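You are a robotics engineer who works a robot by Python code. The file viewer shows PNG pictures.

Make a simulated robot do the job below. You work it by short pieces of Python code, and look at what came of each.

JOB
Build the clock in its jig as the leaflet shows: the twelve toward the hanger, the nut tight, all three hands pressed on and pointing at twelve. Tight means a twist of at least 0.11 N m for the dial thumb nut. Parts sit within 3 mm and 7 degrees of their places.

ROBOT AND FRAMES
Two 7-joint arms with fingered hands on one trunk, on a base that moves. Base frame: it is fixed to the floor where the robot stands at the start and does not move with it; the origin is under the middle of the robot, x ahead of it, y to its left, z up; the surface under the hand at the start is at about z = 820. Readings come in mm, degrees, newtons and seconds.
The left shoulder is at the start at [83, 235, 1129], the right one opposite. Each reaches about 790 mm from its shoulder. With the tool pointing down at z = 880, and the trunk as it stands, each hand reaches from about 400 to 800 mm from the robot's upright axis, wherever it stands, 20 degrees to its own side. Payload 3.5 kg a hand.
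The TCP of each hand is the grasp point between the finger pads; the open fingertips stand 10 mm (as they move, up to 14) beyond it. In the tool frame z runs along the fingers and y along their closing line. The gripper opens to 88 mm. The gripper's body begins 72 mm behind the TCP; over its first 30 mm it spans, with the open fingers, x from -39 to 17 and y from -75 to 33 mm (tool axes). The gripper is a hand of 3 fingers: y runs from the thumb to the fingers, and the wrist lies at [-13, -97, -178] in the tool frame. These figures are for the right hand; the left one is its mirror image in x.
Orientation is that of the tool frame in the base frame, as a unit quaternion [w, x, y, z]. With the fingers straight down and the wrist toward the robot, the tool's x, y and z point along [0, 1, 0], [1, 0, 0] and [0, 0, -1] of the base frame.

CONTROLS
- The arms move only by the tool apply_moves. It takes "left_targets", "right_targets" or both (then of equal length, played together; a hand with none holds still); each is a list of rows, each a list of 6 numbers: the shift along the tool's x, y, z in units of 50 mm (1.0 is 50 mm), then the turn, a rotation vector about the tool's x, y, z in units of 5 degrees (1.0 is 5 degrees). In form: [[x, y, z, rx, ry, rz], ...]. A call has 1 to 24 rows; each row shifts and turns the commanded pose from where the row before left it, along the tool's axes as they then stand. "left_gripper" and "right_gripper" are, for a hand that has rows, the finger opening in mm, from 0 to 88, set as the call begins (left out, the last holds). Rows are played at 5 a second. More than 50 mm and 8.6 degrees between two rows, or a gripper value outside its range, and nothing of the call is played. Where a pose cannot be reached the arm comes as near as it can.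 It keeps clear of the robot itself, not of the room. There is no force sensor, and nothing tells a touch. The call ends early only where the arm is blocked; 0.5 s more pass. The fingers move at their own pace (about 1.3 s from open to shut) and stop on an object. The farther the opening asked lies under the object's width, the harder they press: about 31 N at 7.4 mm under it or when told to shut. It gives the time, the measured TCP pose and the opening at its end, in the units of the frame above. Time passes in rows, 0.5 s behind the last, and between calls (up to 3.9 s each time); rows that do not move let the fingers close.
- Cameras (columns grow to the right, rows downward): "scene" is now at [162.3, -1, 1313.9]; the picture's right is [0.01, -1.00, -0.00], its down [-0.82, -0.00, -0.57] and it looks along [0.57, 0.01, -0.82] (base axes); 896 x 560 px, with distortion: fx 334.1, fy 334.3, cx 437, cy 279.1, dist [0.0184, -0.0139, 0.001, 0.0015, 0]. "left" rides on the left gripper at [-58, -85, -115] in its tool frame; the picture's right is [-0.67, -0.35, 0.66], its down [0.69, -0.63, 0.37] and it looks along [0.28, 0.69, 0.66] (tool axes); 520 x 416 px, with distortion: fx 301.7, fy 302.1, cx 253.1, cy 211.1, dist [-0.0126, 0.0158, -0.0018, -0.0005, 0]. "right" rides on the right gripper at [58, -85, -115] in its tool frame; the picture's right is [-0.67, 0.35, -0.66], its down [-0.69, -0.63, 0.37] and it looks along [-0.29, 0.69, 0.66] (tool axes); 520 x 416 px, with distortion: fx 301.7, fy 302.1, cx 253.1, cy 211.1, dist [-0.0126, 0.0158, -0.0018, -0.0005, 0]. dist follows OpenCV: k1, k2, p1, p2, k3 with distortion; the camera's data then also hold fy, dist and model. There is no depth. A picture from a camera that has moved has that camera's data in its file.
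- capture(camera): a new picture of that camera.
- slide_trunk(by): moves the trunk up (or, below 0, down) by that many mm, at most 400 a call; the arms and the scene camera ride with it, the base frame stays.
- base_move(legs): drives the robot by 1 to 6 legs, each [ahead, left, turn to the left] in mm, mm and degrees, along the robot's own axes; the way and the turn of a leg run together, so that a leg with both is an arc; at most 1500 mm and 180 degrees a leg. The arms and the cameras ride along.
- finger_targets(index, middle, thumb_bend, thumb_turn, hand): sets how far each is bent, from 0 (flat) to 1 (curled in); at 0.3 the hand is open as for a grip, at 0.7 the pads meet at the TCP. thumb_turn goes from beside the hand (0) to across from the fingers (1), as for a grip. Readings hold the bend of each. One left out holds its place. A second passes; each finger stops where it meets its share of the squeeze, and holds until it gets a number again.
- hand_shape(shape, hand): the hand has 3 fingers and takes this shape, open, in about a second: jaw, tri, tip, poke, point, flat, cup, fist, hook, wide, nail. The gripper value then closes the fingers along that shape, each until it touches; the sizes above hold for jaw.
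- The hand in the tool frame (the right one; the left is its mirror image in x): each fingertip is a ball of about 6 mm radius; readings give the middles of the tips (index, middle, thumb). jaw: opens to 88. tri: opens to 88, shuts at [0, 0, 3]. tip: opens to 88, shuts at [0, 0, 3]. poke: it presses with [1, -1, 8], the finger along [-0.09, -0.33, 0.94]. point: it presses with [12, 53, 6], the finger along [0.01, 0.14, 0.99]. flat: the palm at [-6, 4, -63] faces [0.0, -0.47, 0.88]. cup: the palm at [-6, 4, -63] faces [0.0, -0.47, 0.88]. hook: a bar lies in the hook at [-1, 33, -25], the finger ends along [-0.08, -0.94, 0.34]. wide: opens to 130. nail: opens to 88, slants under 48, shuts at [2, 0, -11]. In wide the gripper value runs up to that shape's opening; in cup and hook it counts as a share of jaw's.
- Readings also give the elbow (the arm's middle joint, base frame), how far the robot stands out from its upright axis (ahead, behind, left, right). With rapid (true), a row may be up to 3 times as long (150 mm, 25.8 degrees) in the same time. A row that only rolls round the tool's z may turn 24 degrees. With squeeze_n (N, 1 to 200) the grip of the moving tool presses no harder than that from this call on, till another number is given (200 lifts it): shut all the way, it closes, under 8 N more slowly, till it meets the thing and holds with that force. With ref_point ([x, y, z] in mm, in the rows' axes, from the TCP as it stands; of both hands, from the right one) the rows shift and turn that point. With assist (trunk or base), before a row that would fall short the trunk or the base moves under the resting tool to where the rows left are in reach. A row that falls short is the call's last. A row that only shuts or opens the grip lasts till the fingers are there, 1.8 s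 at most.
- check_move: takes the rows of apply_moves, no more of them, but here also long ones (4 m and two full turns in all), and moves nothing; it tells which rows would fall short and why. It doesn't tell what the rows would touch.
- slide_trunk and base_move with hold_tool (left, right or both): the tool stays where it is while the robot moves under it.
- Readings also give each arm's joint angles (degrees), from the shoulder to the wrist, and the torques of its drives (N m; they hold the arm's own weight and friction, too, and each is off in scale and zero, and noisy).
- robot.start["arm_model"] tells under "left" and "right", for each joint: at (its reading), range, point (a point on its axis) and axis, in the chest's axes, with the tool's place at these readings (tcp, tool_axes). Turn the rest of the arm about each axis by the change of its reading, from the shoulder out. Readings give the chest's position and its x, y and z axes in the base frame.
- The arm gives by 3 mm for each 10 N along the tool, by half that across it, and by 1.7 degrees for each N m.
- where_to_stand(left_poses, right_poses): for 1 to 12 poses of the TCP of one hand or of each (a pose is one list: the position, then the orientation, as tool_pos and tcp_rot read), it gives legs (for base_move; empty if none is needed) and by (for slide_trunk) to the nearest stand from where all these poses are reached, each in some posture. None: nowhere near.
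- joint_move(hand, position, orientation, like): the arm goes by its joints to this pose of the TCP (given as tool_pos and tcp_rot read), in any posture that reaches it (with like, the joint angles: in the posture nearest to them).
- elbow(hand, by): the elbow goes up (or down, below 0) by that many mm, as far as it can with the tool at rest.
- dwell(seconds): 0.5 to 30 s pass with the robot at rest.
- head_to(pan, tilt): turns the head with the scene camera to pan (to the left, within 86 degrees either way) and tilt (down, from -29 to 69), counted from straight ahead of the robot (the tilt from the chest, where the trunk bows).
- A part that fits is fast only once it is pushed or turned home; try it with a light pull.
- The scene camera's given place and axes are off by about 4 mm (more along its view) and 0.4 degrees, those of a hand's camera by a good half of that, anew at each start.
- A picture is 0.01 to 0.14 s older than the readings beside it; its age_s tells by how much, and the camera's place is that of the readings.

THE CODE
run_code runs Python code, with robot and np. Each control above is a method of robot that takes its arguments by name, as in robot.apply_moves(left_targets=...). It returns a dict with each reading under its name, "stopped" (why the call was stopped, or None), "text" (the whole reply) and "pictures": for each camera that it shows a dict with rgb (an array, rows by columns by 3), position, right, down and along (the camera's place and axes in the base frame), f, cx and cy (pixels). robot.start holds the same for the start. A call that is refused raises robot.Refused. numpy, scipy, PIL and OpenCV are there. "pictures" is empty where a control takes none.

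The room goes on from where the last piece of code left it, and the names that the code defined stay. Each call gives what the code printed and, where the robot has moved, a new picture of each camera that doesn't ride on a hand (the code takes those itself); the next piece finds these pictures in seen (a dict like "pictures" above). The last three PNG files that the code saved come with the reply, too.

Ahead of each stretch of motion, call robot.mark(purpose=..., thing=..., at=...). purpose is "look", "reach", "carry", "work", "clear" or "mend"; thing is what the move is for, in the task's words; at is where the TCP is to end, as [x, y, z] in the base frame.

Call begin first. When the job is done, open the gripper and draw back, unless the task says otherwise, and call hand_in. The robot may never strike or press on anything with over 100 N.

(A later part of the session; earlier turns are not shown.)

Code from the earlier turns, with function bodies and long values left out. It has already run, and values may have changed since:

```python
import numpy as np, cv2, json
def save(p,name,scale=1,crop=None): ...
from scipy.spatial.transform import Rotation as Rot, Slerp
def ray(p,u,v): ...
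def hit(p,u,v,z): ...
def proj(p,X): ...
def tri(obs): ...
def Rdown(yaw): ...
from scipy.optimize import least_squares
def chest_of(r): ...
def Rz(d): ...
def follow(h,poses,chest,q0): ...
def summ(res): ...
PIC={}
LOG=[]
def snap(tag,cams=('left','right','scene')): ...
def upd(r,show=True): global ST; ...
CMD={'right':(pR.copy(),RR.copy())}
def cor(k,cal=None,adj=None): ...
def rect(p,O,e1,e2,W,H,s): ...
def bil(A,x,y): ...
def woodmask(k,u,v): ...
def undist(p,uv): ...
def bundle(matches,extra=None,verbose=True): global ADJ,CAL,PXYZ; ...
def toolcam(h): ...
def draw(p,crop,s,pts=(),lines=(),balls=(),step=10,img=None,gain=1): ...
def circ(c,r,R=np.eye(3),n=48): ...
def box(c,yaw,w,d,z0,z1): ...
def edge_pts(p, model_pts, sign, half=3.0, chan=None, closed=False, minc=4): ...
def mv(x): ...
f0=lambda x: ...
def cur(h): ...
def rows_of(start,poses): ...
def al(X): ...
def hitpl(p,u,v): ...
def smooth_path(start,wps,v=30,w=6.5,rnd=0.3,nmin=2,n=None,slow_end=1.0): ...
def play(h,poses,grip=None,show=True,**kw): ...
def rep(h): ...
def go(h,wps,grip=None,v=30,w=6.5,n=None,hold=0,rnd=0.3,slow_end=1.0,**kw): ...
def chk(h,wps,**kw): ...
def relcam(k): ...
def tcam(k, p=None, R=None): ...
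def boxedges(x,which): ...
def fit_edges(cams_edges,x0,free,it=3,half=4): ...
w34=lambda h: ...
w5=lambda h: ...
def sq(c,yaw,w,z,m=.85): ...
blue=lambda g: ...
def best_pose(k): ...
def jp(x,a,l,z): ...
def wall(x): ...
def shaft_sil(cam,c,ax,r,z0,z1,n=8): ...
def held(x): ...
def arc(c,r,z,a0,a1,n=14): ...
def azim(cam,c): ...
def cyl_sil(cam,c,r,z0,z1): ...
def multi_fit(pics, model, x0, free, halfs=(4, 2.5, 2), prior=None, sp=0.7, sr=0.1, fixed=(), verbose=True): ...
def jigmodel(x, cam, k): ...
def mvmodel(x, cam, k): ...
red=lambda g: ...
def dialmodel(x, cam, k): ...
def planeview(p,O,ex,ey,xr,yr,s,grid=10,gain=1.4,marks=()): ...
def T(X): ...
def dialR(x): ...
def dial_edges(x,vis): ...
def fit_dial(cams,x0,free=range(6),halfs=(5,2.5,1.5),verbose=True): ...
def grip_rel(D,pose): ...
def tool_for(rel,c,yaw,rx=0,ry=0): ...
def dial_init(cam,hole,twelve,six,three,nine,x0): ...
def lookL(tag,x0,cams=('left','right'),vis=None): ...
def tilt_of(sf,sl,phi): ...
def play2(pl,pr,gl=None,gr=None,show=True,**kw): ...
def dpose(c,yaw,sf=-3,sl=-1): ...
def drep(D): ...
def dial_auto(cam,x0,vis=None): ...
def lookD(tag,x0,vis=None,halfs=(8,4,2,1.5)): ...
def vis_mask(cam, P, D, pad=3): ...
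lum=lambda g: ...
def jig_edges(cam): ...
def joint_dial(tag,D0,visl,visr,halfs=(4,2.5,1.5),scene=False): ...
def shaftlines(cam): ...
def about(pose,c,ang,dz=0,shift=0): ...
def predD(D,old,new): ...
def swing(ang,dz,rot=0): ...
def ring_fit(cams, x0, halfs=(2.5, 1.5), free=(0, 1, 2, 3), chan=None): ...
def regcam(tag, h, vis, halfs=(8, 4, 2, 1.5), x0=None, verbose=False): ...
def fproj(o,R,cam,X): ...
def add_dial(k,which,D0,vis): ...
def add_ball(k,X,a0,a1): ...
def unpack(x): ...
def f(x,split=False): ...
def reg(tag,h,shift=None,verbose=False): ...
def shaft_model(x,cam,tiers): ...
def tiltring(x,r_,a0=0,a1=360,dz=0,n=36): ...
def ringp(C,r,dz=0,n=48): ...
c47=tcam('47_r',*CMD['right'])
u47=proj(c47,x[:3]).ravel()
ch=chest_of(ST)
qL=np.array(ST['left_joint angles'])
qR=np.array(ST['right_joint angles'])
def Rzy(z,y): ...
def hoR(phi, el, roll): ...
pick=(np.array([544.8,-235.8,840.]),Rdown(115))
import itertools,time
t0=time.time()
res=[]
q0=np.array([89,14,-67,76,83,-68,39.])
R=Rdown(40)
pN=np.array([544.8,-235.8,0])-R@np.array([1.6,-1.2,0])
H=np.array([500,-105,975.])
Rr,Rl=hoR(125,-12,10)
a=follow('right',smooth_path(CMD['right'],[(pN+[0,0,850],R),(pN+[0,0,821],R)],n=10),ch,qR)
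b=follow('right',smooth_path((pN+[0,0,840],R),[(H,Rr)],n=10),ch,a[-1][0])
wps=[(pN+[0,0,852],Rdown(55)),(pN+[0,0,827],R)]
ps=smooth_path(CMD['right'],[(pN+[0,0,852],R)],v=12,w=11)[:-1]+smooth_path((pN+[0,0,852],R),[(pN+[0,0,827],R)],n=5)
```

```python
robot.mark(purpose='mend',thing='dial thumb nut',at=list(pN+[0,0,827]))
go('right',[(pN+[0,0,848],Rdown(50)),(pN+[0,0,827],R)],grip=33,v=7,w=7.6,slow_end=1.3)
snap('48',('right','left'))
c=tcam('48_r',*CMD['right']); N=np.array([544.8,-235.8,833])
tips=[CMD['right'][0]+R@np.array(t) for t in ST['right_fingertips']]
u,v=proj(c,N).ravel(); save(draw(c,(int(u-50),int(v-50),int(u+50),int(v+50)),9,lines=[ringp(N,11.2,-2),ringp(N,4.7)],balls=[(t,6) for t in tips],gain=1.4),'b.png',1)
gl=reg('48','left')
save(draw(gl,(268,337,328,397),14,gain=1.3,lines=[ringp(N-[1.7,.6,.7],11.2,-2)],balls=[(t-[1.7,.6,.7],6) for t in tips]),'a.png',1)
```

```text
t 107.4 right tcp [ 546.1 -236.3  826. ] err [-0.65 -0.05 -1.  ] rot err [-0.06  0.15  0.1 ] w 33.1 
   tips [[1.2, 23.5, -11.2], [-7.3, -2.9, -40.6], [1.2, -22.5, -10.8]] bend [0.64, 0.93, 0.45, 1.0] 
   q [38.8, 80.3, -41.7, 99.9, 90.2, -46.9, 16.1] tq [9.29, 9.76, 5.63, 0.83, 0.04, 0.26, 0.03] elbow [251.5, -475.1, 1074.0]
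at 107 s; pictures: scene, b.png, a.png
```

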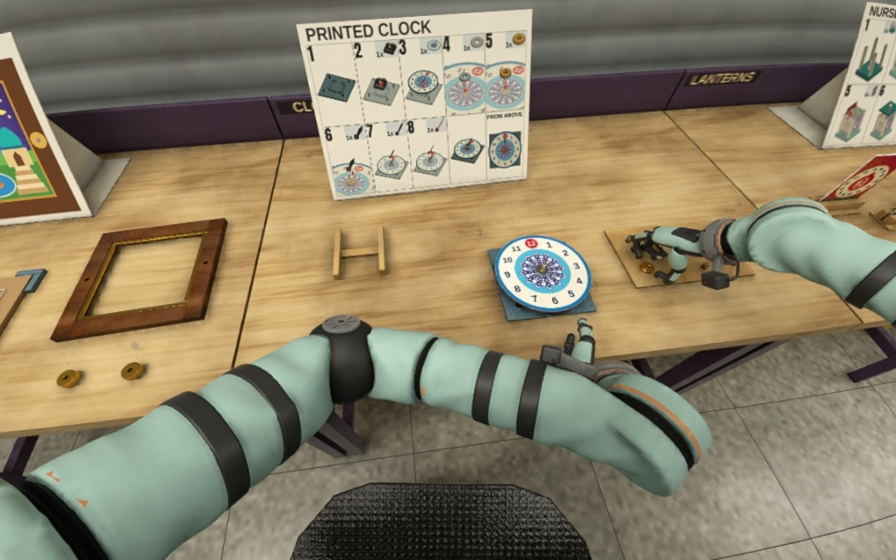

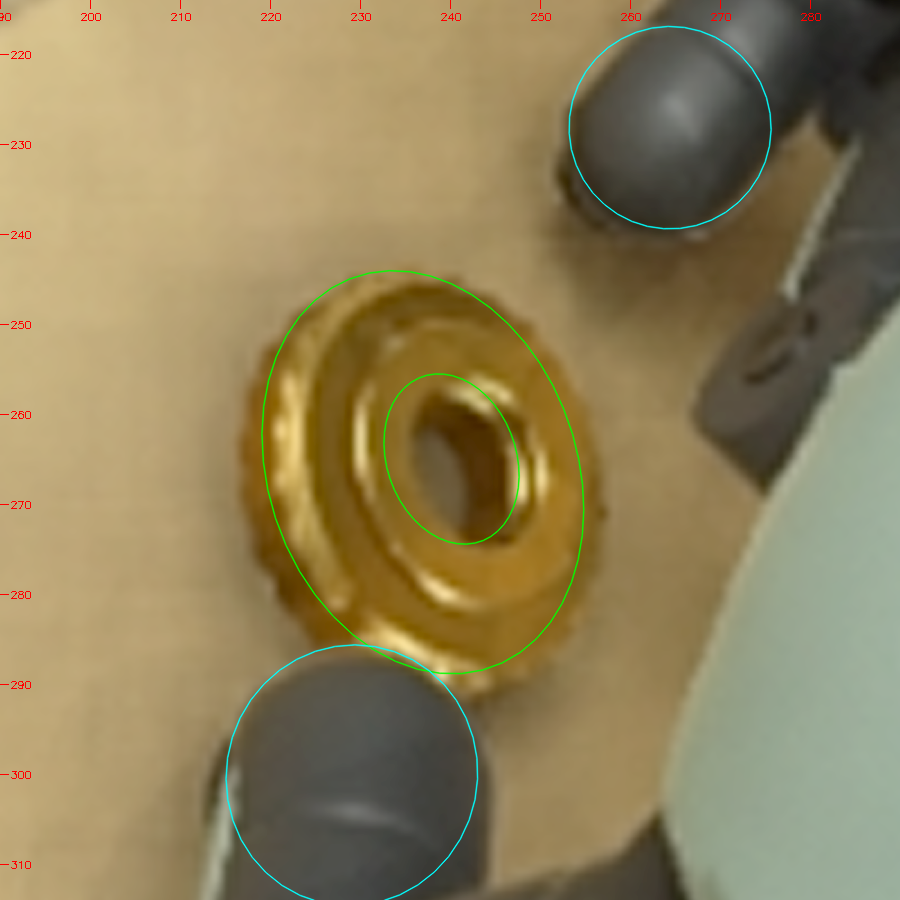

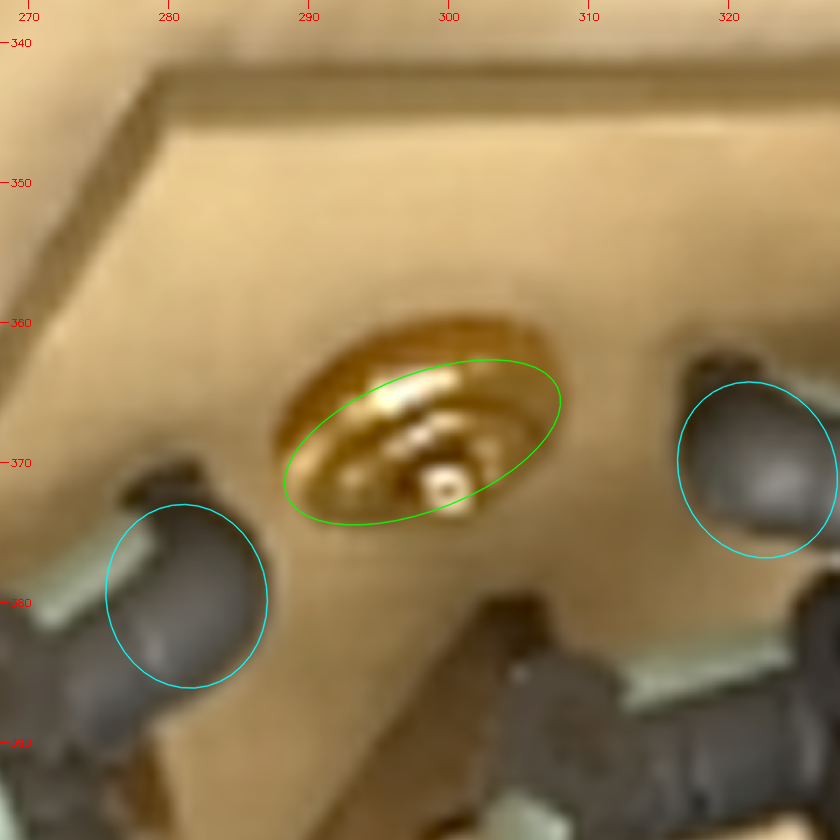

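```python
c48=tcam('48_r',*CMD['right'])
x,rms,n=fit_edges([(c48,lambda x:[arc(x,x[3],x[2],azim(c48,x)+a,azim(c48,x)+b,20) for a,b in((-100,100),)],0)],np.r_[hit(c48,239.3,268,831),11.4],[0,1],half=2); print(x,rms,n)
X,res=tri([(c47,*u47),(c48,242.6,266.0)]); print(X,res,R.T@(X-CMD['right'][0]))
for z in(832,833,834): print(z,R.T@(hit(c48,242.6,266.0,z)-CMD['right'][0]))
X1=hit(c48,242.6,266.0,832.5)
save(draw(c48,(205,235,275,305),12,lines=[ringp(X1,11.3,-2.5),ringp(X1,11.3,-6),ringp(X1,4.6),ringp(X1,8)],gain=1.4),'b.png',1)
```

```text
[ 546.2  -236.66  831.     11.4 ] 0.5804289214538435 19
[ 544.59 -236.76  834.64] [0.0, 0.0] [ 1.   -1.98 -7.64]
832 [-0.35  0.01 -5.  ]
833 [ 0.16 -0.74 -6.  ]
834 [ 0.68 -1.5  -7.  ]
at 107 s; pictures: b.png
```

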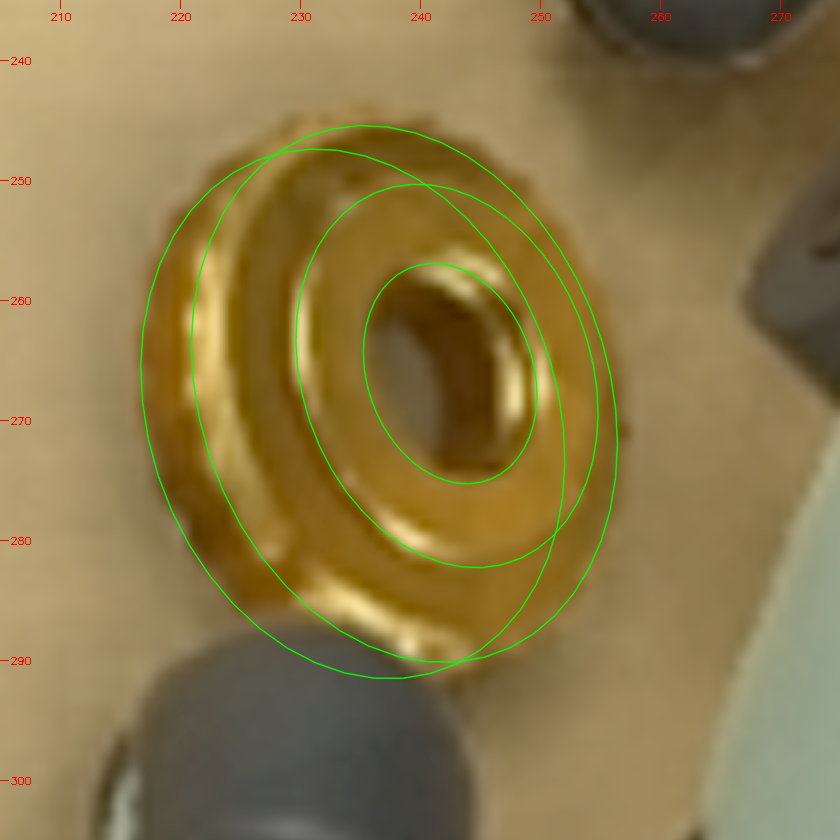

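```python
p=CMD['right'][0]+R@np.array([-1.0,-0.4,0]); p[2]=820.2
robot.mark(purpose='mend',thing='dial thumb nut',at=list(p))
play('right',[(p+[0,0,3.5],R),(p+[0,0,1],R),(p,R)])
play('right',[(p,R)]*3,grip=0,squeeze_n=5)
snap('49',('right','left'))
ims=[draw(tcam('49_r'),(195,215,295,315),6,gain=1.4),draw(PIC['49_l'],(268,337,328,397),10,gain=1.4)]
save(np.hstack(ims),'a.png',1)
```

```text
t 108.4 right tcp [ 546.8 -238.2  821.8] err [-0.28 -0.92  1.6 ] rot err [ 0.1  -0.05  0.05] w 33.3 
   tips [[1.1, 22.6, -11.3], [-7.3, -2.9, -40.6], [0.9, -23.5, -12.0]] bend [0.65, 0.93, 0.45, 1.0] 
   q [38.4, 79.8, -41.8, 99.2, 89.9, -46.2, 15.3] tq [6.5, 8.45, 3.5, 0.35, 0.06, -0.2, -0.03] elbow [255.5, -475.0, 1073.4]
t 109.5 right tcp [ 546.5 -236.4  821.6] err [-0.58  0.88  1.4 ] rot err [0.26 0.01 0.05] w 21.5 
   tips [[2.0, 15.6, -11.1], [-7.3, -2.9, -40.6], [1.6, -18.0, -12.6]] bend [0.72, 0.93, 0.5, 1.0] 
   q [38.4, 79.7, -41.7, 99.1, 89.9, -46.0, 15.2] tq [5.6, 9.26, 3.5, 0.24, -0.06, -0.26, -0.04] elbow [251.7, -474.4, 1071.1]
at 109 s; pictures: scene, a.png
```

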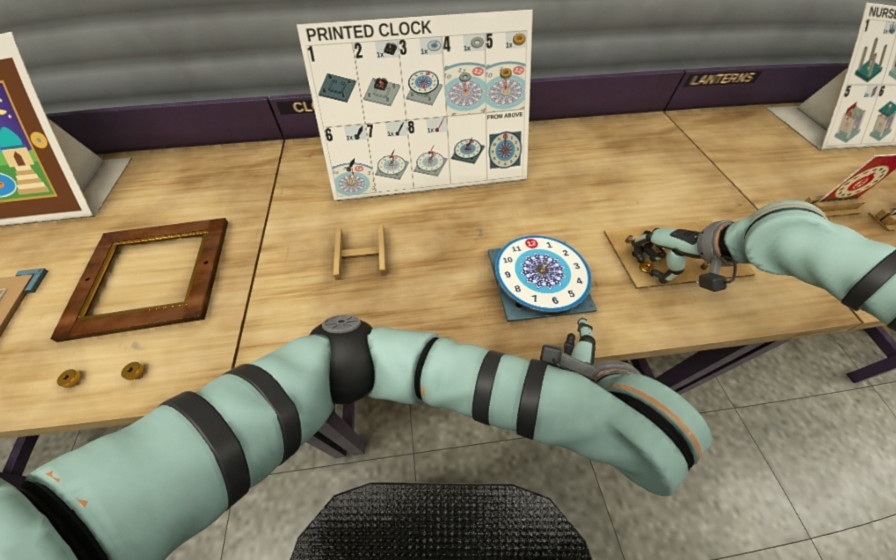

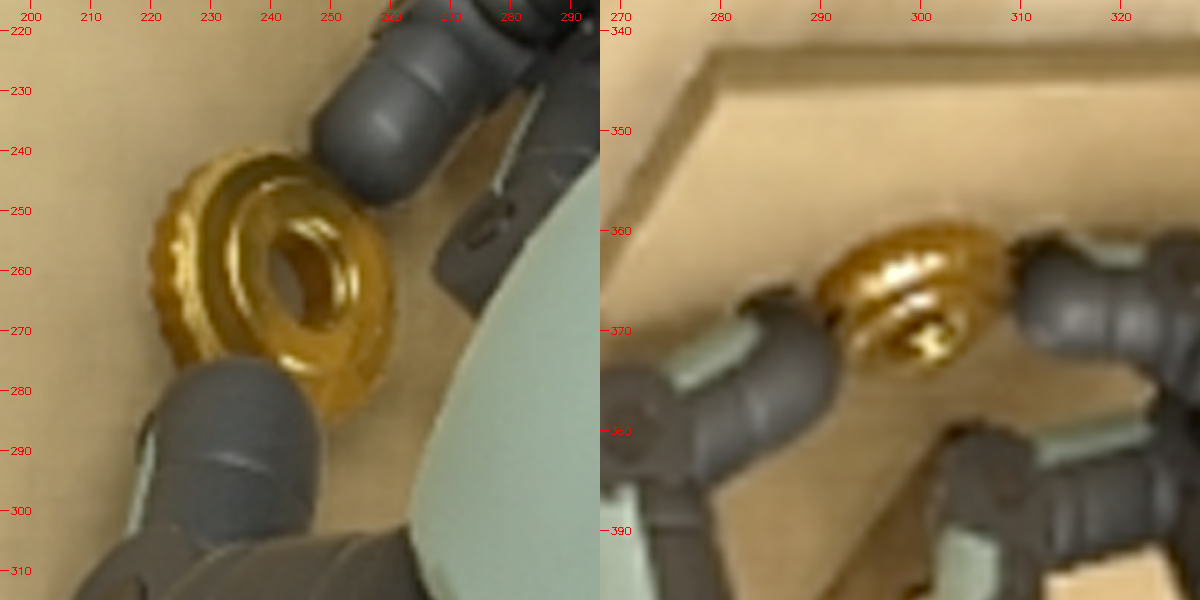

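```python
robot.mark(purpose='carry',thing='dial thumb nut',at=list(p+[0,0,12]))
play('right',[(p+[0,0,z],R) for z in (0.8,1.6,4,8,12)])
snap('50',('right','left'))
ims=[draw(tcam('50_r'),(195,215,295,315),6,gain=1.4),draw(PIC['50_l'],(268,342,328,402),10,gain=1.4)]
save(np.hstack(ims),'a.png',1)
```

```text
t 110.9 right tcp [ 545.8 -237.6  829.7] err [-1.28 -0.32 -2.5 ] rot err [0.05 0.1  0.05] w 18.8 
   tips [[1.8, 14.4, -10.5], [-7.6, -2.2, -48.4], [1.9, -15.9, -11.9]] bend [0.72, 1.0, 0.5, 1.0] 
   q [38.8, 80.9, -41.4, 100.3, 90.9, -47.0, 16.0] tq [8.64, 10.24, 6.26, 0.76, 0.03, 0.37, 0.08] elbow [251.8, -479.4, 1079.0]
at 111 s; pictures: scene, a.png
```

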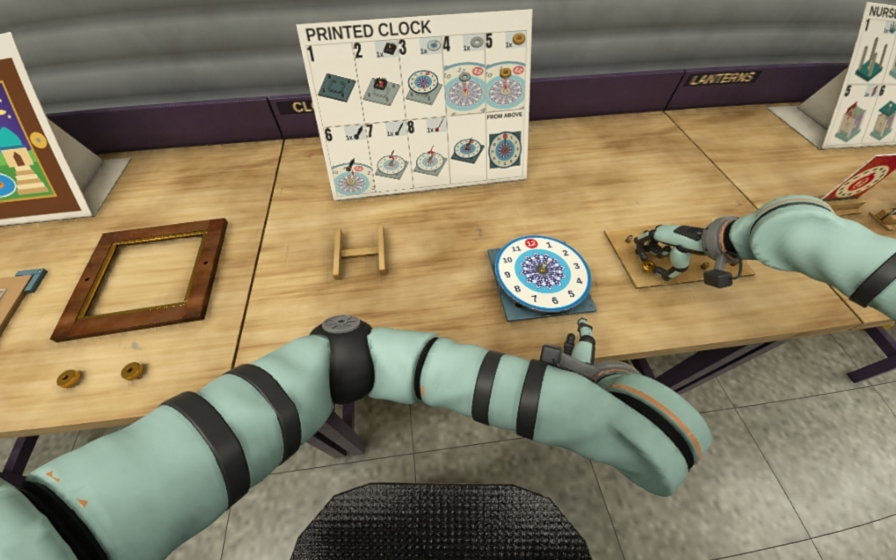

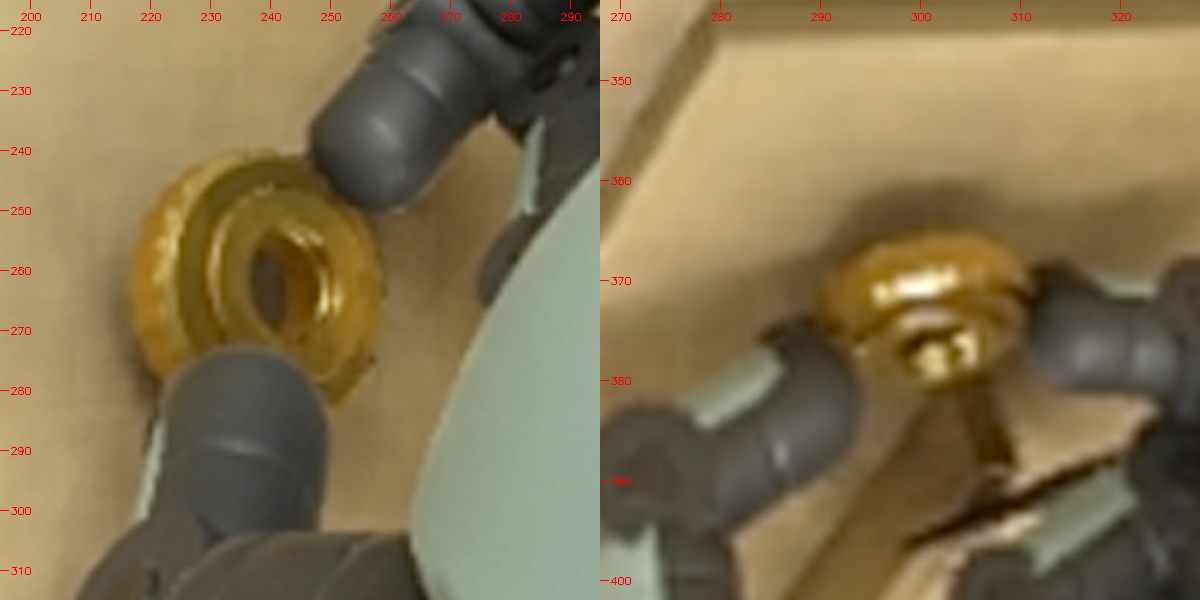

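```python
snap('51',('right','left'))
def nut_rings(x):
    # x: centre of knurl mid-plane, tilt rx, ry ; +dz toward the collar
    return [tiltring(x,11.3,dz=2.0),tiltring(x,11.3,dz=-2.0),tiltring(x,8,dz=4.5),tiltring(x,4.6,dz=4.5)]
pT=CMD['right'][0]; c=tcam('51_r',pT,R)
gl=reg('51','left'); gl2=dict(gl); gl2['position']=gl['position']+[1.7,.6,.7]
ims=[draw(tcam(k),(205,230,275,300),8,gain=1.4) for k in('50_r','51_r')]
save(np.hstack(ims),'a.png',1)
save(draw(gl2,(278,355,323,395),20,gain=1.4),'b.png',1)
rep('right')
X,res=tri([(c,243.8,262.0),(gl2,302,377.8)]); print(X,res,R.T@(X-pT))
```

```text
t 110.9 right tcp [ 545.8 -237.6  829.7] err [-1.28 -0.32 -2.5 ] rot err [0.05 0.1  0.05] w 18.8 
   tips [[1.8, 14.4, -10.5], [-7.6, -2.2, -48.4], [1.9, -15.9, -11.9]] bend [0.72, 1.0, 0.5, 1.0] 
   q [38.8, 80.9, -41.4, 100.3, 90.9, -47.0, 16.0] tq [8.64, 10.24, 6.26, 0.76, 0.03, 0.37, 0.08] elbow [251.8, -479.4, 1079.0]
[ 545.77 -236.03  840.74] [0.16, 0.16] [ 1.79 -0.2  -8.54]
at 111 s; pictures: a.png, b.png
```

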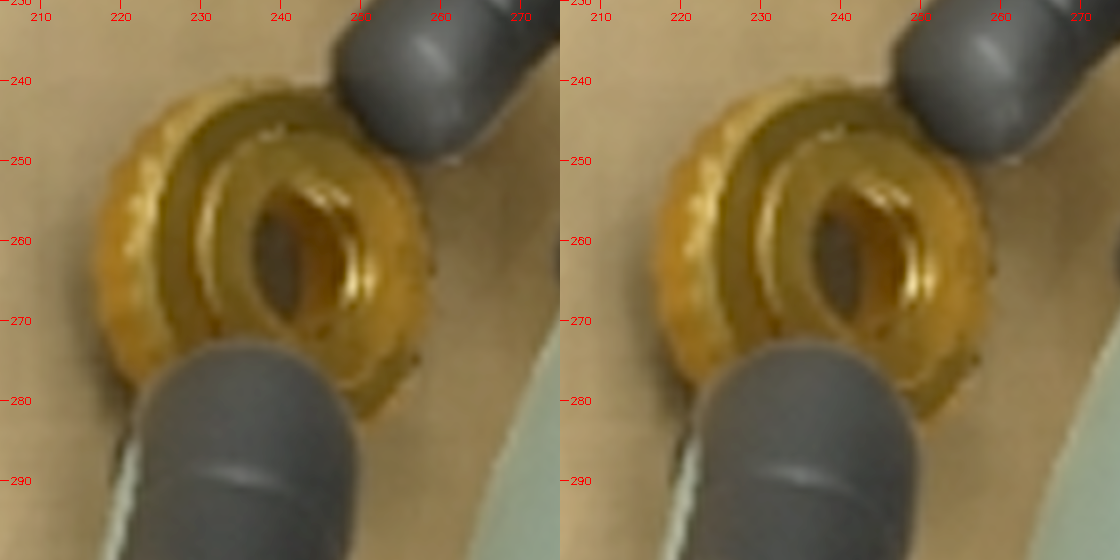

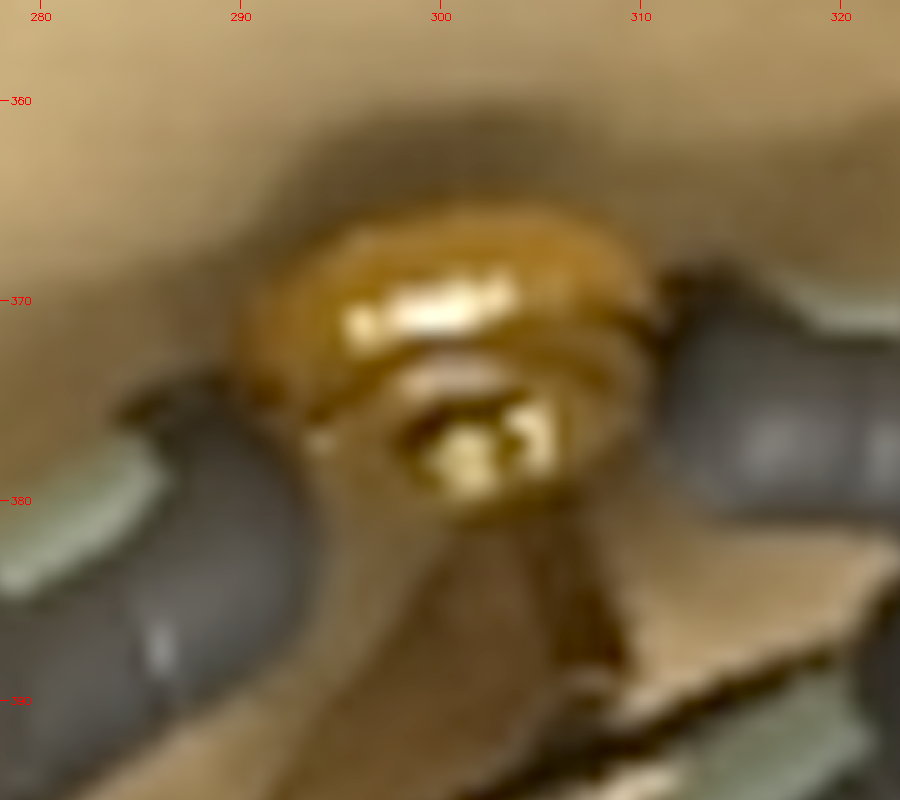

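```python
last=None
for s in LOG:
    k=(s['left_shape'],tuple(s['left_bend']))
    if k!=last: print(s['t'],k,s['left_fingertips'],s['left_gripper_width']); last=k
x0=np.r_[X-[0,0,4.5],0,0]
def sil(x,cam):
    az=azim(cam,x); return [tiltring(x,11.3,az+120,az+240,dz=-2.0,n=20),tiltring(x,11.3,az-90,az-20,dz=2,n=12),tiltring(x,4.6,dz=4.5)]
for t in ([0,0],[-6,-6],[6,6],[6,-6],[-6,6]):
    pass
d=np.degrees
def show_nut(x):
    a=draw(c,(205,230,275,300),10,gain=1.4,lines=nut_rings(x)); b=draw(gl2,(280,355,322,397),700/42,gain=1.4,lines=nut_rings(x))
    save(np.hstack([a[:699],b[:699]]),'a.png',1)
t=R@np.array([-7.,0,0]); x0[3:5]=t[:2]; x0[:3]=X-Rot.from_rotvec(np.radians([x0[3],x0[4],0])).apply([0,0,4.5]); show_nut(x0); print(x0,R.T@(x0[:3]-pT))
```

```text
0.0 ('jaw', (0.3, 0.3, 0.3, 0.97)) [[-4.7, 49.0, 2.1], [9.1, 50.2, 2.7], [0.6, -50.3, 1.0]] 87.5
30.4 ('jaw', (0.62, 0.62, 0.62, 1.0)) [[-5.2, 15.2, 3.3], [8.8, 14.8, 2.8], [-0.6, -15.3, 2.0]] 17.6
31.6 ('fingers', (0.52, 0.88, 0.79, 0.98)) [[-4.5, 25.2, 4.3], [7.2, -17.9, -28.0], [-9.4, 8.7, -4.3]] 5.2
32.9 ('fingers', (0.55, 1.0, 0.73, 1.0)) [[-4.9, 21.9, 4.1], [8.0, -5.6, -47.9], [-1.1, -1.7, 0.9]] 9.8
37.4 ('fingers', (0.58, 1.0, 0.76, 0.99)) [[-5.8, 17.7, 3.9], [8.0, -5.6, -47.9], [-7.6, 7.8, -5.2]] 0.1
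38.6 ('fingers', (0.57, 1.0, 0.79, 0.98)) [[-6.6, 18.5, 4.8], [8.0, -5.6, -47.9], [-9.4, 10.0, -6.1]] 0.1
39.5 ('fingers', (0.57, 1.0, 0.79, 1.0)) [[-4.7, 18.7, 5.4], [8.0, -5.6, -47.9], [-4.1, 10.8, -6.5]] 0.1
40.9 ('fingers', (0.56, 1.0, 0.8, 1.0)) [[-5.8, 19.5, 5.2], [8.0, -5.6, -47.9], [-4.1, 10.8, -6.5]] 0.1
41.8 ('fingers', (0.56, 1.0, 0.79, 0.98)) [[-5.8, 19.5, 5.2], [8.0, -5.6, -47.9], [-9.0, 9.9, -5.3]] 0.1
47.5 ('fingers', (0.58, 1.0, 0.79, 0.96)) [[-5.1, 18.2, 6.0], [8.0, -5.6, -47.9], [-11.2, 10.7, -7.0]] 0.1
48.3 ('fingers', (0.57, 1.0, 0.78, 1.0)) [[-5.4, 19.6, 5.2], [9.4, -6.3, -49.7], [-0.1, 12.5, -6.9]] 0.1
58.4 ('fingers', (0.58, 1.0, 0.77, 1.0)) [[-5.6, 18.3, 3.9], [8.9, -5.0, -48.3], [-0.6, 12.6, -7.1]] 0.1
59.6 ('fingers', (0.54, 1.0, 0.65, 1.0)) [[-6.9, 21.8, 4.8], [8.2, -5.7, -49.1], [-1.1, -4.4, 0.3]] 12.7
64.5 ('fingers', (0.53, 1.0, 0.66, 1.0)) [[-5.1, 25.4, 2.9], [8.2, -5.7, -49.1], [-2.0, -10.8, 2.5]] 21.0
[ 546.19 -235.68  836.28    4.5    -5.36] [ 1.79  0.34 -4.08]
at 111 s; pictures: a.png
```

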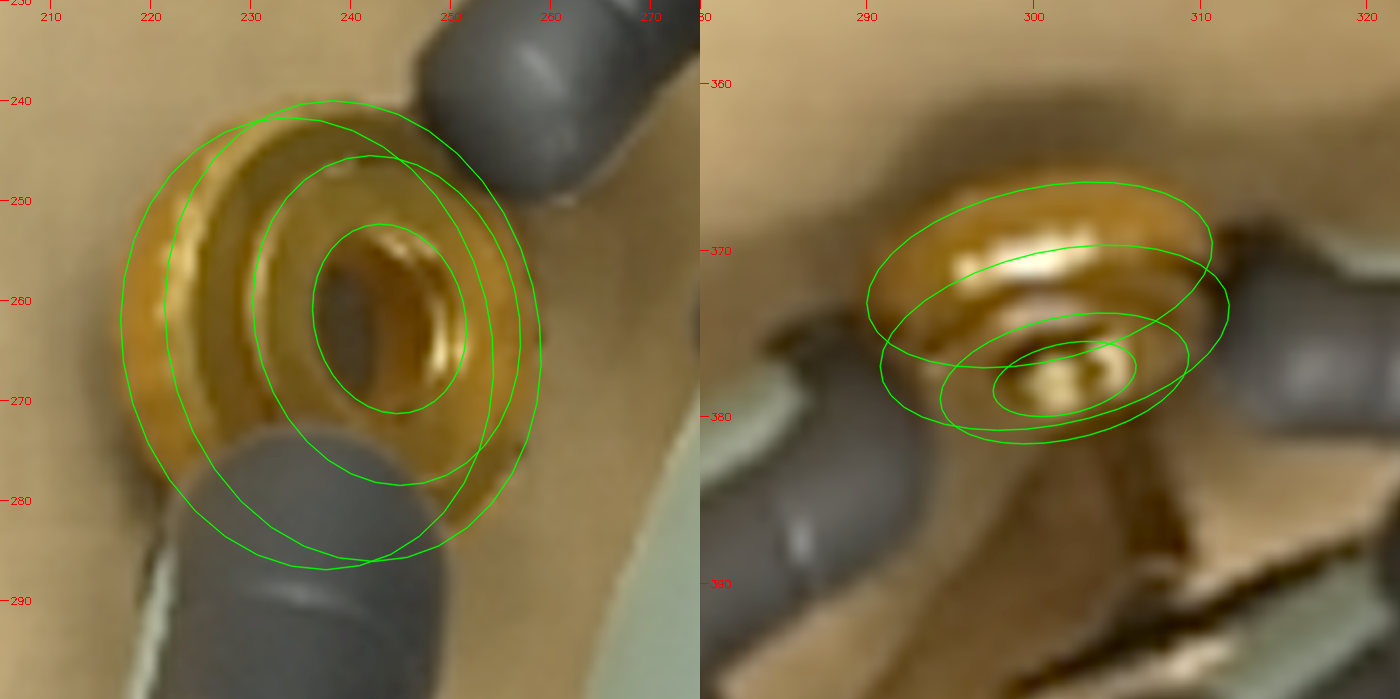

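```python
H=np.array([520,-102,962.]); Rn,Rl=hoR(125,-10,10)
NT=np.array([1.8,0.3,-3.7]); Qn=Rot.from_rotvec(np.radians([-7,0,0])).as_matrix()   # nut frame in right tool frame
Rr=Rn@Qn.T; pR=H-Rr@NT; GL=np.array([1.8,0.7,2.7]); pL=H-Rl@GL; pL0=pL-32*Rl[:,2]
print(pR,Rr,pL,Rl)
p0=CMD['right'][0]
pr=smooth_path(CMD['right'],[(p0+[0,0,40],CMD['right'][1]),(pR,Rr)],v=12,w=5.5)
Rm=Slerp([0,1],Rot.from_matrix([CMD['left'][1],Rl]))(0.35).as_matrix()
pl=smooth_path(CMD['left'],[(np.array([385,-95,940.]),Rm),(pL0,Rl)],n=len(pr))
print(len(pr)); ch=chest_of(ST); qL=np.array(ST['left_joint angles']); qR=np.array(ST['right_joint angles'])
a=follow('right',pr,ch,qR); b=follow('left',pl,ch,qL); print(summ(a),a[-1][0].round(),summ(b),b[-1][0].round())
print(robot.check_move(left_targets=rows_of(CMD['left'],pl[:24]),right_targets=rows_of(CMD['right'],pr[:24]))['text'])
for (x_,A),(y_,B) in list(zip(pl,pr))[::2]: print(x_.round(),y_.round(),(x_+A@[0,45,-40]).round(),(x_+A@[0,33,-100]).round(),(y_+B@[-13,-97,-178]).round())
```

```text
[517.25 -99.9  959.75] [[ 0.04  0.75 -0.66]
 [ 0.24  0.63  0.73]
 [ 0.97 -0.19 -0.15]] [519.99 -98.68 961.9 ] [[-0.82 -0.04  0.56]
 [-0.54 -0.24 -0.81]
 [ 0.17 -0.97  0.17]]
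23
(e0 m26 s0.28 z918) [  40.   33.   11.   74.  137. -111.   60.] (e0 m17 s0.26 z1073) [ 101.   26. -100.   86.   28.   -2.  -99.]
every row is in reach
left fingertips at the last pose, as now bent (base frame): [[506.0, -79.0, 932.0], [468.0, -36.0, 955.0], [506.0, -72.0, 967.0]]
right fingertips at the last pose, as now bent (base frame): [[534.0, -100.0, 959.0], [546.0, -139.0, 959.0], [512.0, -120.0, 965.0]]
[ 361. -112.  879.] [ 547. -237.  835.] [ 314. -111.  842.] [ 257. -109.  864.] [ 481. -310. 1013.]
[ 367. -108.  896.] [ 547. -237.  855.] [ 321. -104.  857.] [264. -96. 878.] [ 481. -310. 1033.]
[ 374. -103.  913.] [ 546. -233.  873.] [330. -96. 873.] [273. -83. 892.] [ 485. -310. 1051.]
[382. -98. 929.] [ 543. -219.  884.] [338. -89. 888.] [283. -70. 905.] [ 500. -313. 1059.]
[393. -94. 939.] [ 540. -203.  894.] [352. -82. 897.] [298. -58. 913.] [ 516. -316. 1061.]
[409. -90. 943.] [ 536. -187.  904.] [370. -76. 900.] [317. -48. 913.] [ 529. -318. 1059.]
[426. -87. 946.] [ 533. -171.  914.] [389. -71. 901.] [339. -38. 912.] [ 541. -319. 1053.]
[443. -84. 948.] [ 529. -155.  924.] [408. -66. 902.] [361. -28. 911.] [ 551. -318. 1044.]
[460. -81. 950.] [ 526. -139.  935.] [428. -62. 903.] [384. -19. 910.] [ 558. -315. 1032.]
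[477. -78. 953.] [ 522. -124.  945.] [448. -57. 904.] [408. -11. 909.] [ 562. -309. 1017.]
[493. -74. 955.] [ 519. -108.  955.] [467. -53. 905.] [432.  -4. 908.] [ 563. -301. 1001.]
[502. -73. 956.] [ 517. -100.  960.] [477. -51. 906.] [444.  -0. 907.] [ 562. -295.  993.]
at 111 s; pictures: scene
```

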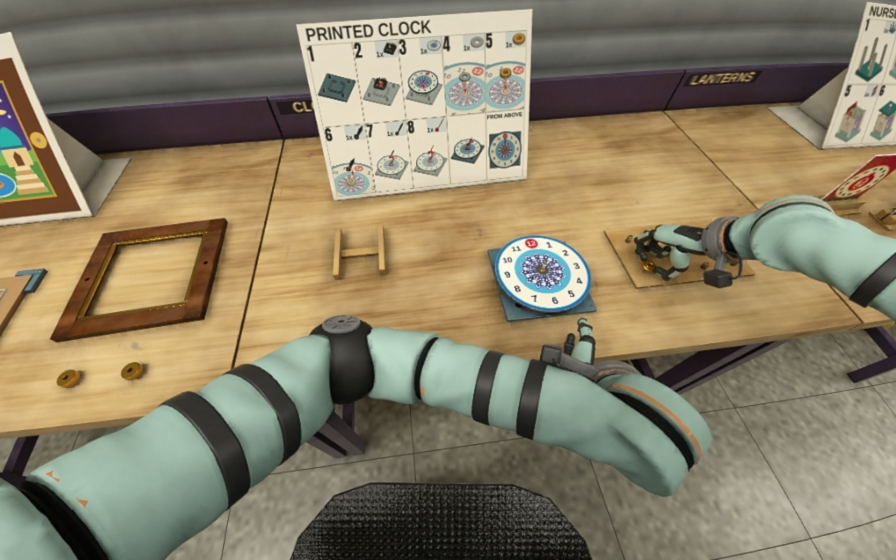

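```python
robot.mark(purpose='mend',thing='dial thumb nut',at=list(pR))
play2(pl,pr,gl=40)
snap('52')
save(np.hstack([PIC['52_l']['rgb'],PIC['52_r']['rgb']]),'a.png',1.6)
```

```text
t 116.4 left tcp [501.5 -73.7 955.8] err [-0.41 -0.83 -0.55] rot err [-0.02  0.06 -0.07] w 39.1 
   tips [[-5.2, 26.0, 3.1], [9.2, 25.5, 2.9], [0.0, -26.1, 2.4]] bend [0.52, 0.52, 0.52, 1.0] 
   q [97.1, 27.2, -93.0, 87.5, 68.6, -7.6, -142.1] tq [10.99, 3.36, 3.76, -0.37, -0.22, 0.58, -0.17] elbow [250.0, 318.2, 1122.0]
t 116.4 right tcp [ 516.1 -100.4  958.2] err [-1.15 -0.5  -1.55] rot err [ 0.16 -0.15  0.1 ] w 16.6 
   tips [[1.8, 14.2, -9.3], [-7.6, -2.2, -48.4], [1.3, -15.4, -11.9]] bend [0.72, 1.0, 0.5, 1.0] 
   q [40.0, 52.0, -14.7, 75.8, 153.2, -86.5, 41.6] tq [12.06, 9.1, 4.98, 2.88, 0.5, 0.32, 0.05] elbow [288.6, -392.1, 969.9]
at 116 s; pictures: scene, a.png
```

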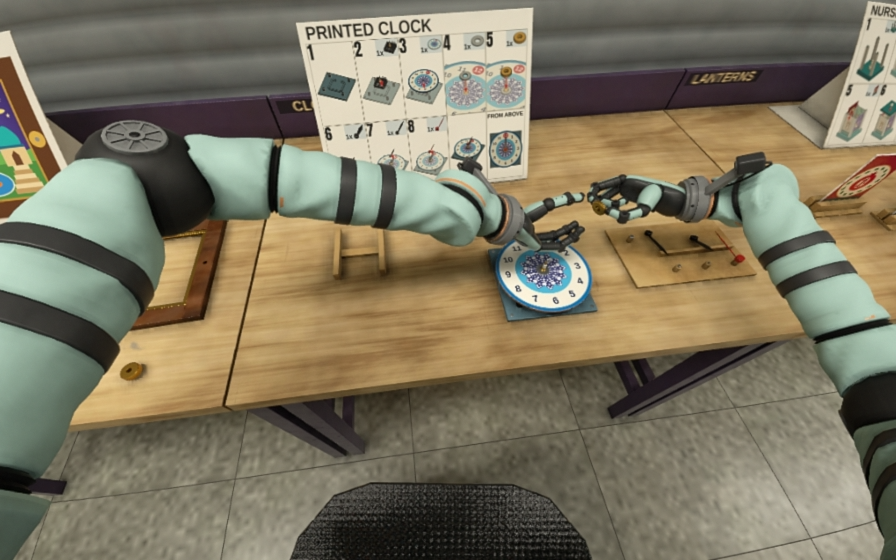

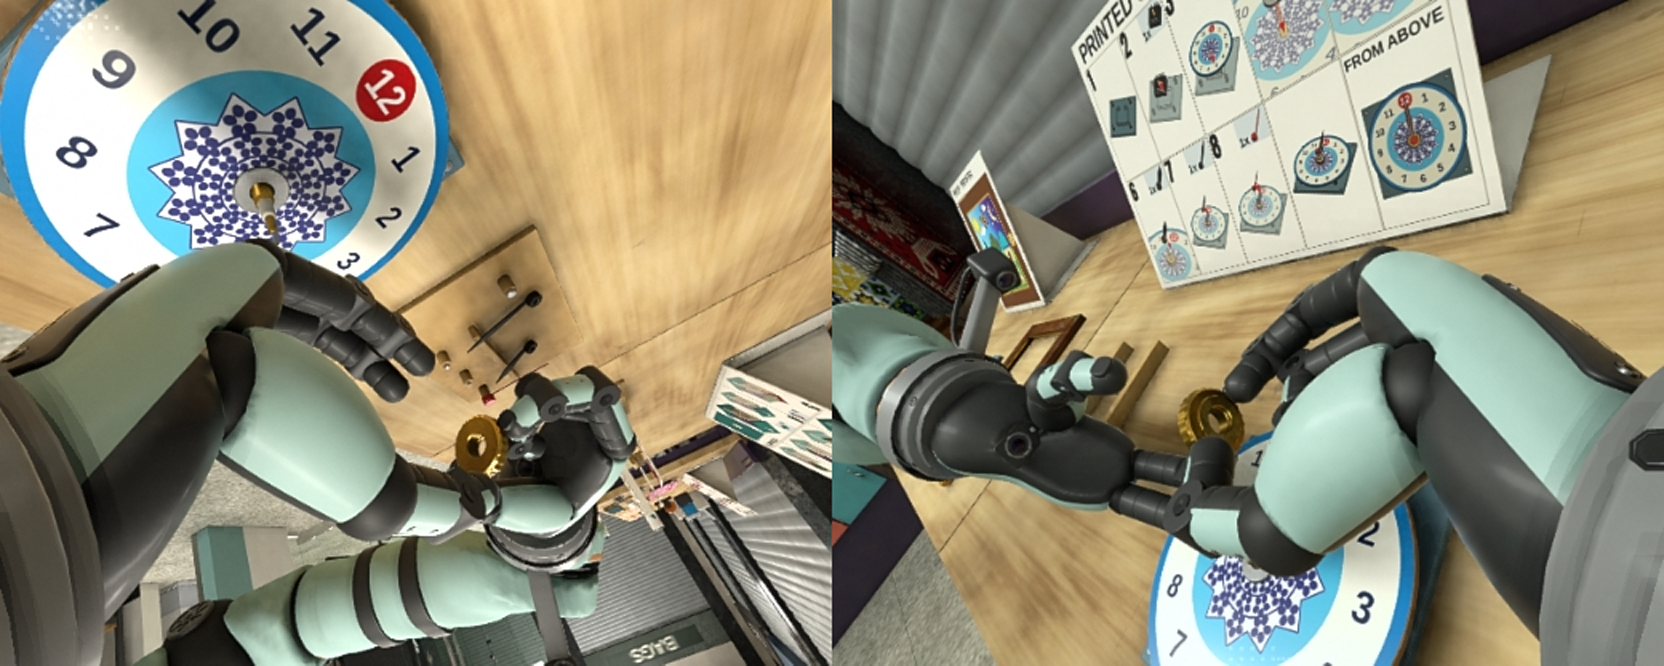

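```python
pl_,Rl_=best_pose('52_l'); pr_,Rr_=best_pose('52_r'); cl=tcam('52_l',pl_,Rl_); cr=tcam('52_r',pr_,Rr_)
tl=[pl_+Rl_@np.array(t) for t in ST['left_fingertips']]; tr=[pr_+Rr_@np.array(t) for t in ST['right_fingertips']]
def ringF(C,A,r,dz,a0=0,a1=360,n=40):
    t=np.radians(np.linspace(a0,a1,n)); return C+np.c_[r*np.cos(t),r*np.sin(t),0*t+dz]@A.T
def nutF(C,A): # A z-axis toward the flat face
    return [ringF(C,A,11.3,2.2),ringF(C,A,11.3,-2.2),ringF(C,A,4.6,2.2),ringF(C,A,4.6,-4.5),ringF(C,A,8,-4.5)]
Cn=pr_+Rr_@NT; An=Rr_@Qn
def show2(C,A,g=1.4):
    L_=nutF(C,A)
    a=draw(cl,(270,245,340,315),11,gain=g,lines=L_[:3],balls=[(t,5.8) for t in tl+tr]); b=draw(cr,(205,228,275,298),11,gain=g,lines=L_[:2]+L_[3:],balls=[(t,5.8) for t in tl+tr])
    save(np.hstack([a,b]),'a.png',1)
show2(Cn,An)
save(np.hstack([draw(cl,(270,245,340,315),11,gain=1.4),draw(cr,(205,228,275,298),11,gain=1.4)]),'b.png',1)
save(draw(cr,(130,205,280,345),6,gain=1.6,balls=[(t,5.8) for t in tl+tr]),'c.png',1)
```

```text
at 116 s; pictures: a.png, b.png, c.png
```

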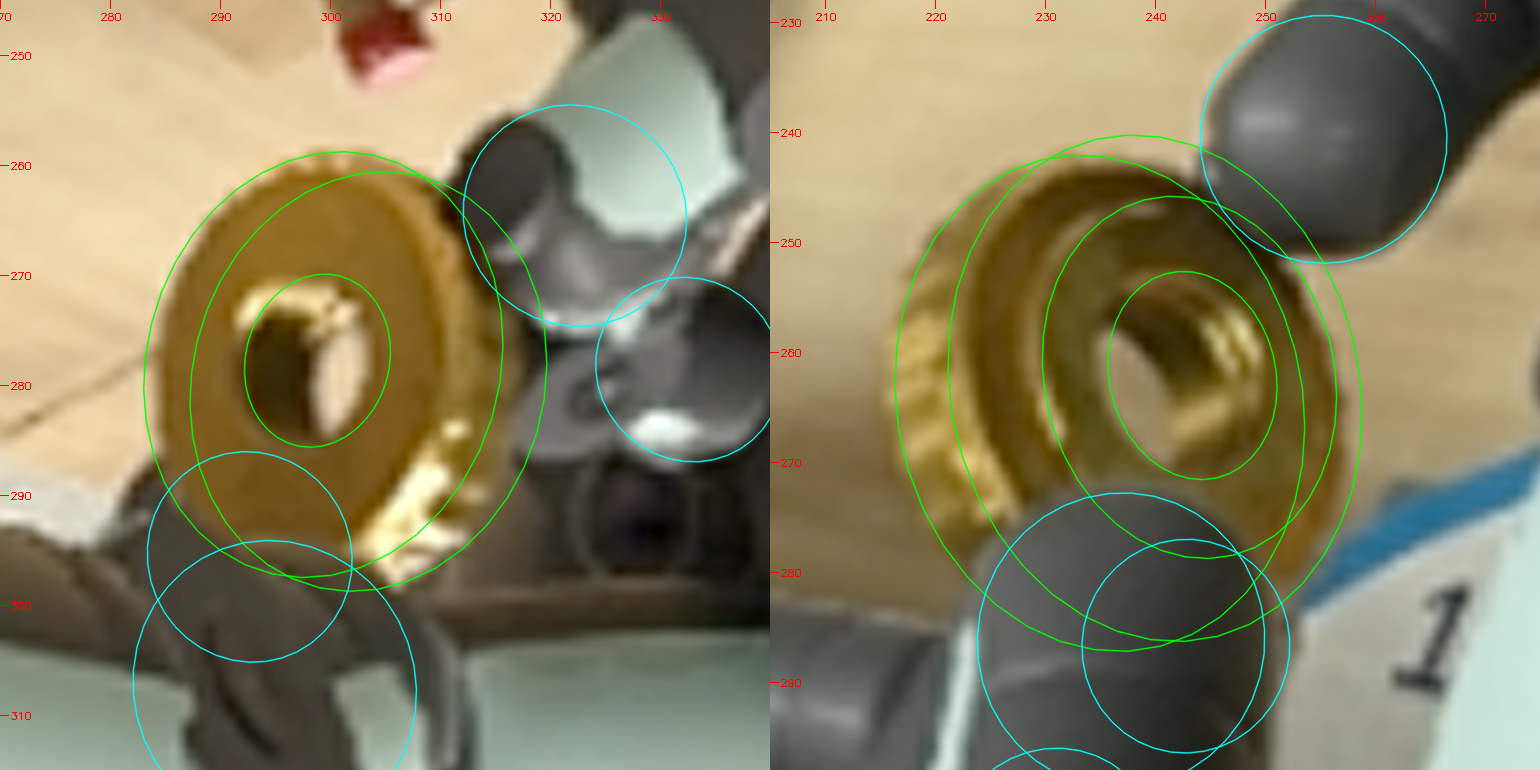

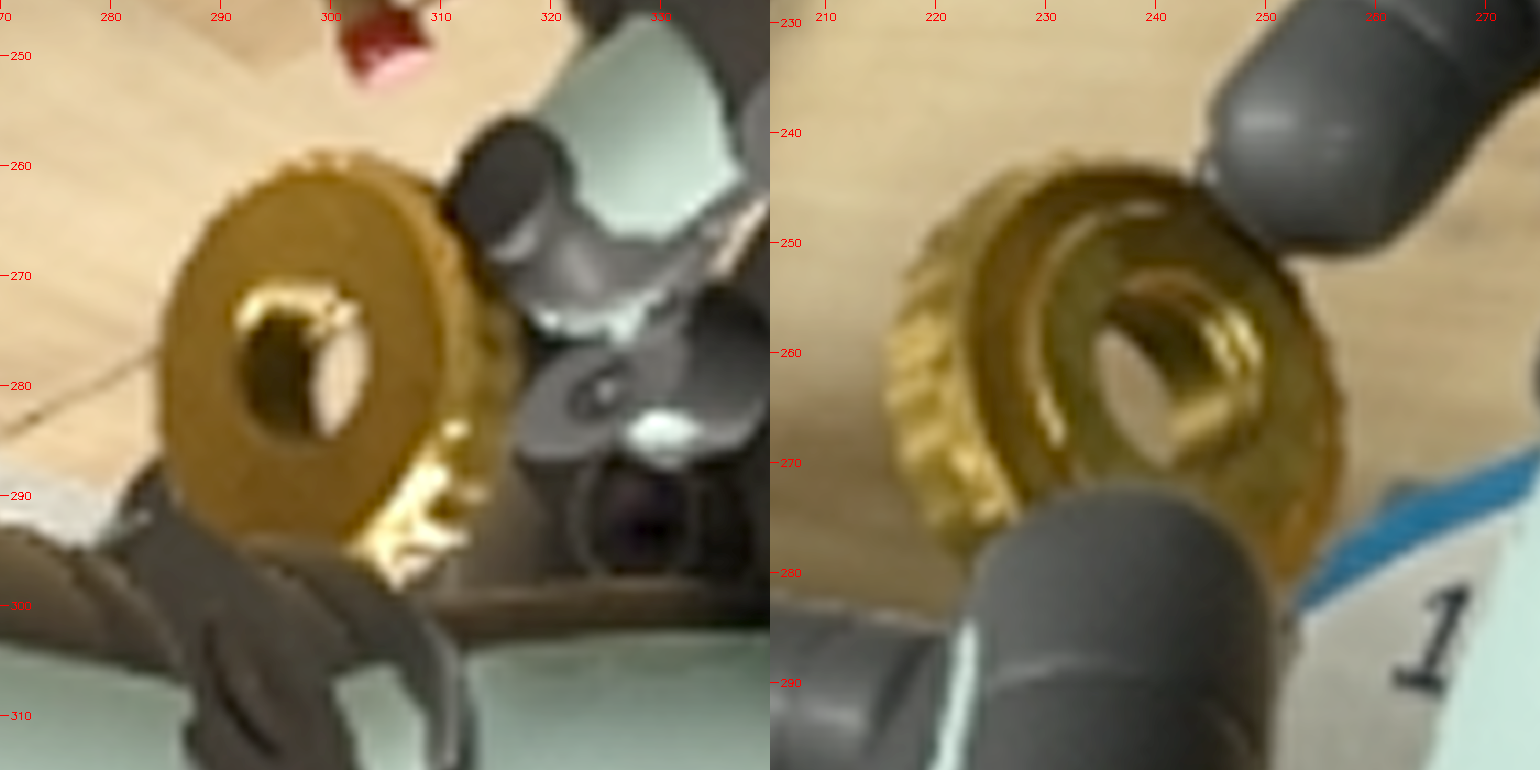

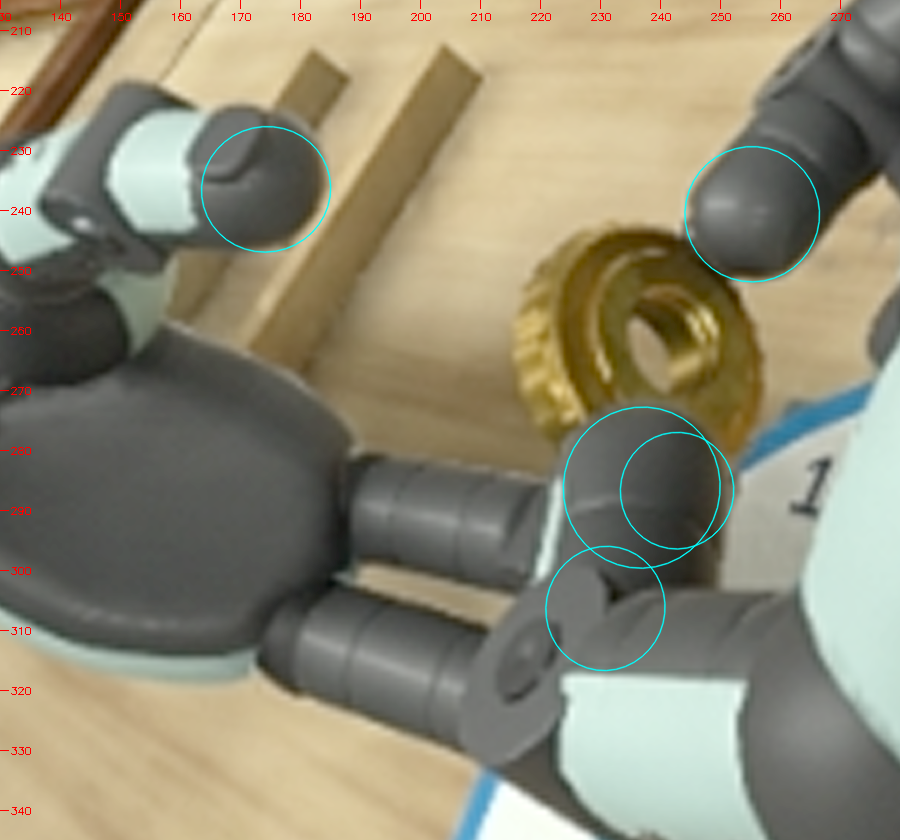

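```python
def AF(x): return An@Rot.from_rotvec(np.radians([x[3],x[4],0])).as_matrix()
def vis(cam,E,box):
    uv=proj(cam,E); return uv
# angles of the rings as seen in the pictures
for a in range(0,360,30): print(a,proj(cl,ringF(Cn,An,10.5,2.5,a,a,1)).round(),proj(cr,ringF(Cn,An,10.5,-2.5,a,a,1)).round())
# hand-picked edge points
Lf=[(284.5,275),(285,283),(287.8,266),(292.5,261.8),(297,260.4),(302,260.7),(306.5,264),(309.3,270),(310.2,278),(308.6,285.5),(304,292)]   # flat face rim
Rc=[(223,256),(223.6,251),(226.5,246),(231,243.6),(236,243.2),(241,244.3),(252.5,252.5),(256,260),(257,267),(256,274),(224.3,265),(227.5,273)]   # collar-side rim
def dring(cam,E,P):
    uv=proj(cam,E); return [np.min(np.linalg.norm(uv-np.array(q),axis=1)) for q in P]
def f(x):
    A=AF(x); C=x[:3]
    return np.r_[dring(cl,ringF(C,A,x[5],2.5,n=1500),Lf),dring(cr,ringF(C,A,x[6],-2.5,n=1500),Rc),(proj(cl,C+A@[0,0,2.5]).ravel()-[297.5,277.8]),(proj(cr,C+A@[0,0,-4.5]).ravel()-[242.3,261.3])]
s=least_squares(f,np.r_[Cn,0,0,10.3,10.5],diff_step=1e-3,x_scale=[1,1,1,3,3,1,1]); x=s.x; print(x,s.fun.round(1))
C2=x[:3]; A2=AF(x); show2(C2,A2)
print('in right',Rr_.T@(C2-pr_),Rr_.T@A2[:,2],'in left',Rl_.T@(C2-pl_),Rl_.T@A2[:,2])
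o,d_=ray(cr,173.6,234.3); t_=tl[2]; e=(o+d_*((t_-o)@d_))-t_; print('left thumb seen off by',Rl_.T@e)
```

```text
0 [307. 292.] [226. 249.]
30 [312. 285.] [233. 243.]
60 [314. 275.] [242. 242.]
90 [311. 266.] [250. 247.]
120 [305. 261.] [256. 255.]
150 [298. 260.] [258. 266.]
180 [291. 264.] [255. 276.]
210 [286. 271.] [249. 283.]
240 [284. 280.] [240. 284.]
270 [286. 288.] [231. 280.]
300 [291. 294.] [225. 271.]
330 [299. 296.] [223. 259.]
[ 517.89 -102.55  960.09   10.39   -4.94   10.55   10.47] [ 0.3  0.5  0.6  0.   0.6  0.5  0.2  0.2  0.2  0.4  0.1  0.2  0.4  0.6  0.2  0.2  0.3  0.6  0.3  0.1  0.4  0.5  0.  -0.8 -0.3  0.7 -0.1]
in right [ 1.56  0.12 -3.06] [-0.09 -0.06  0.99] in left [ 3.24  1.69 33.66] [ 0.18  0.09 -0.98]
left thumb seen off by [-0.61 -1.1   0.1 ]
at 116 s; pictures: a.png
```

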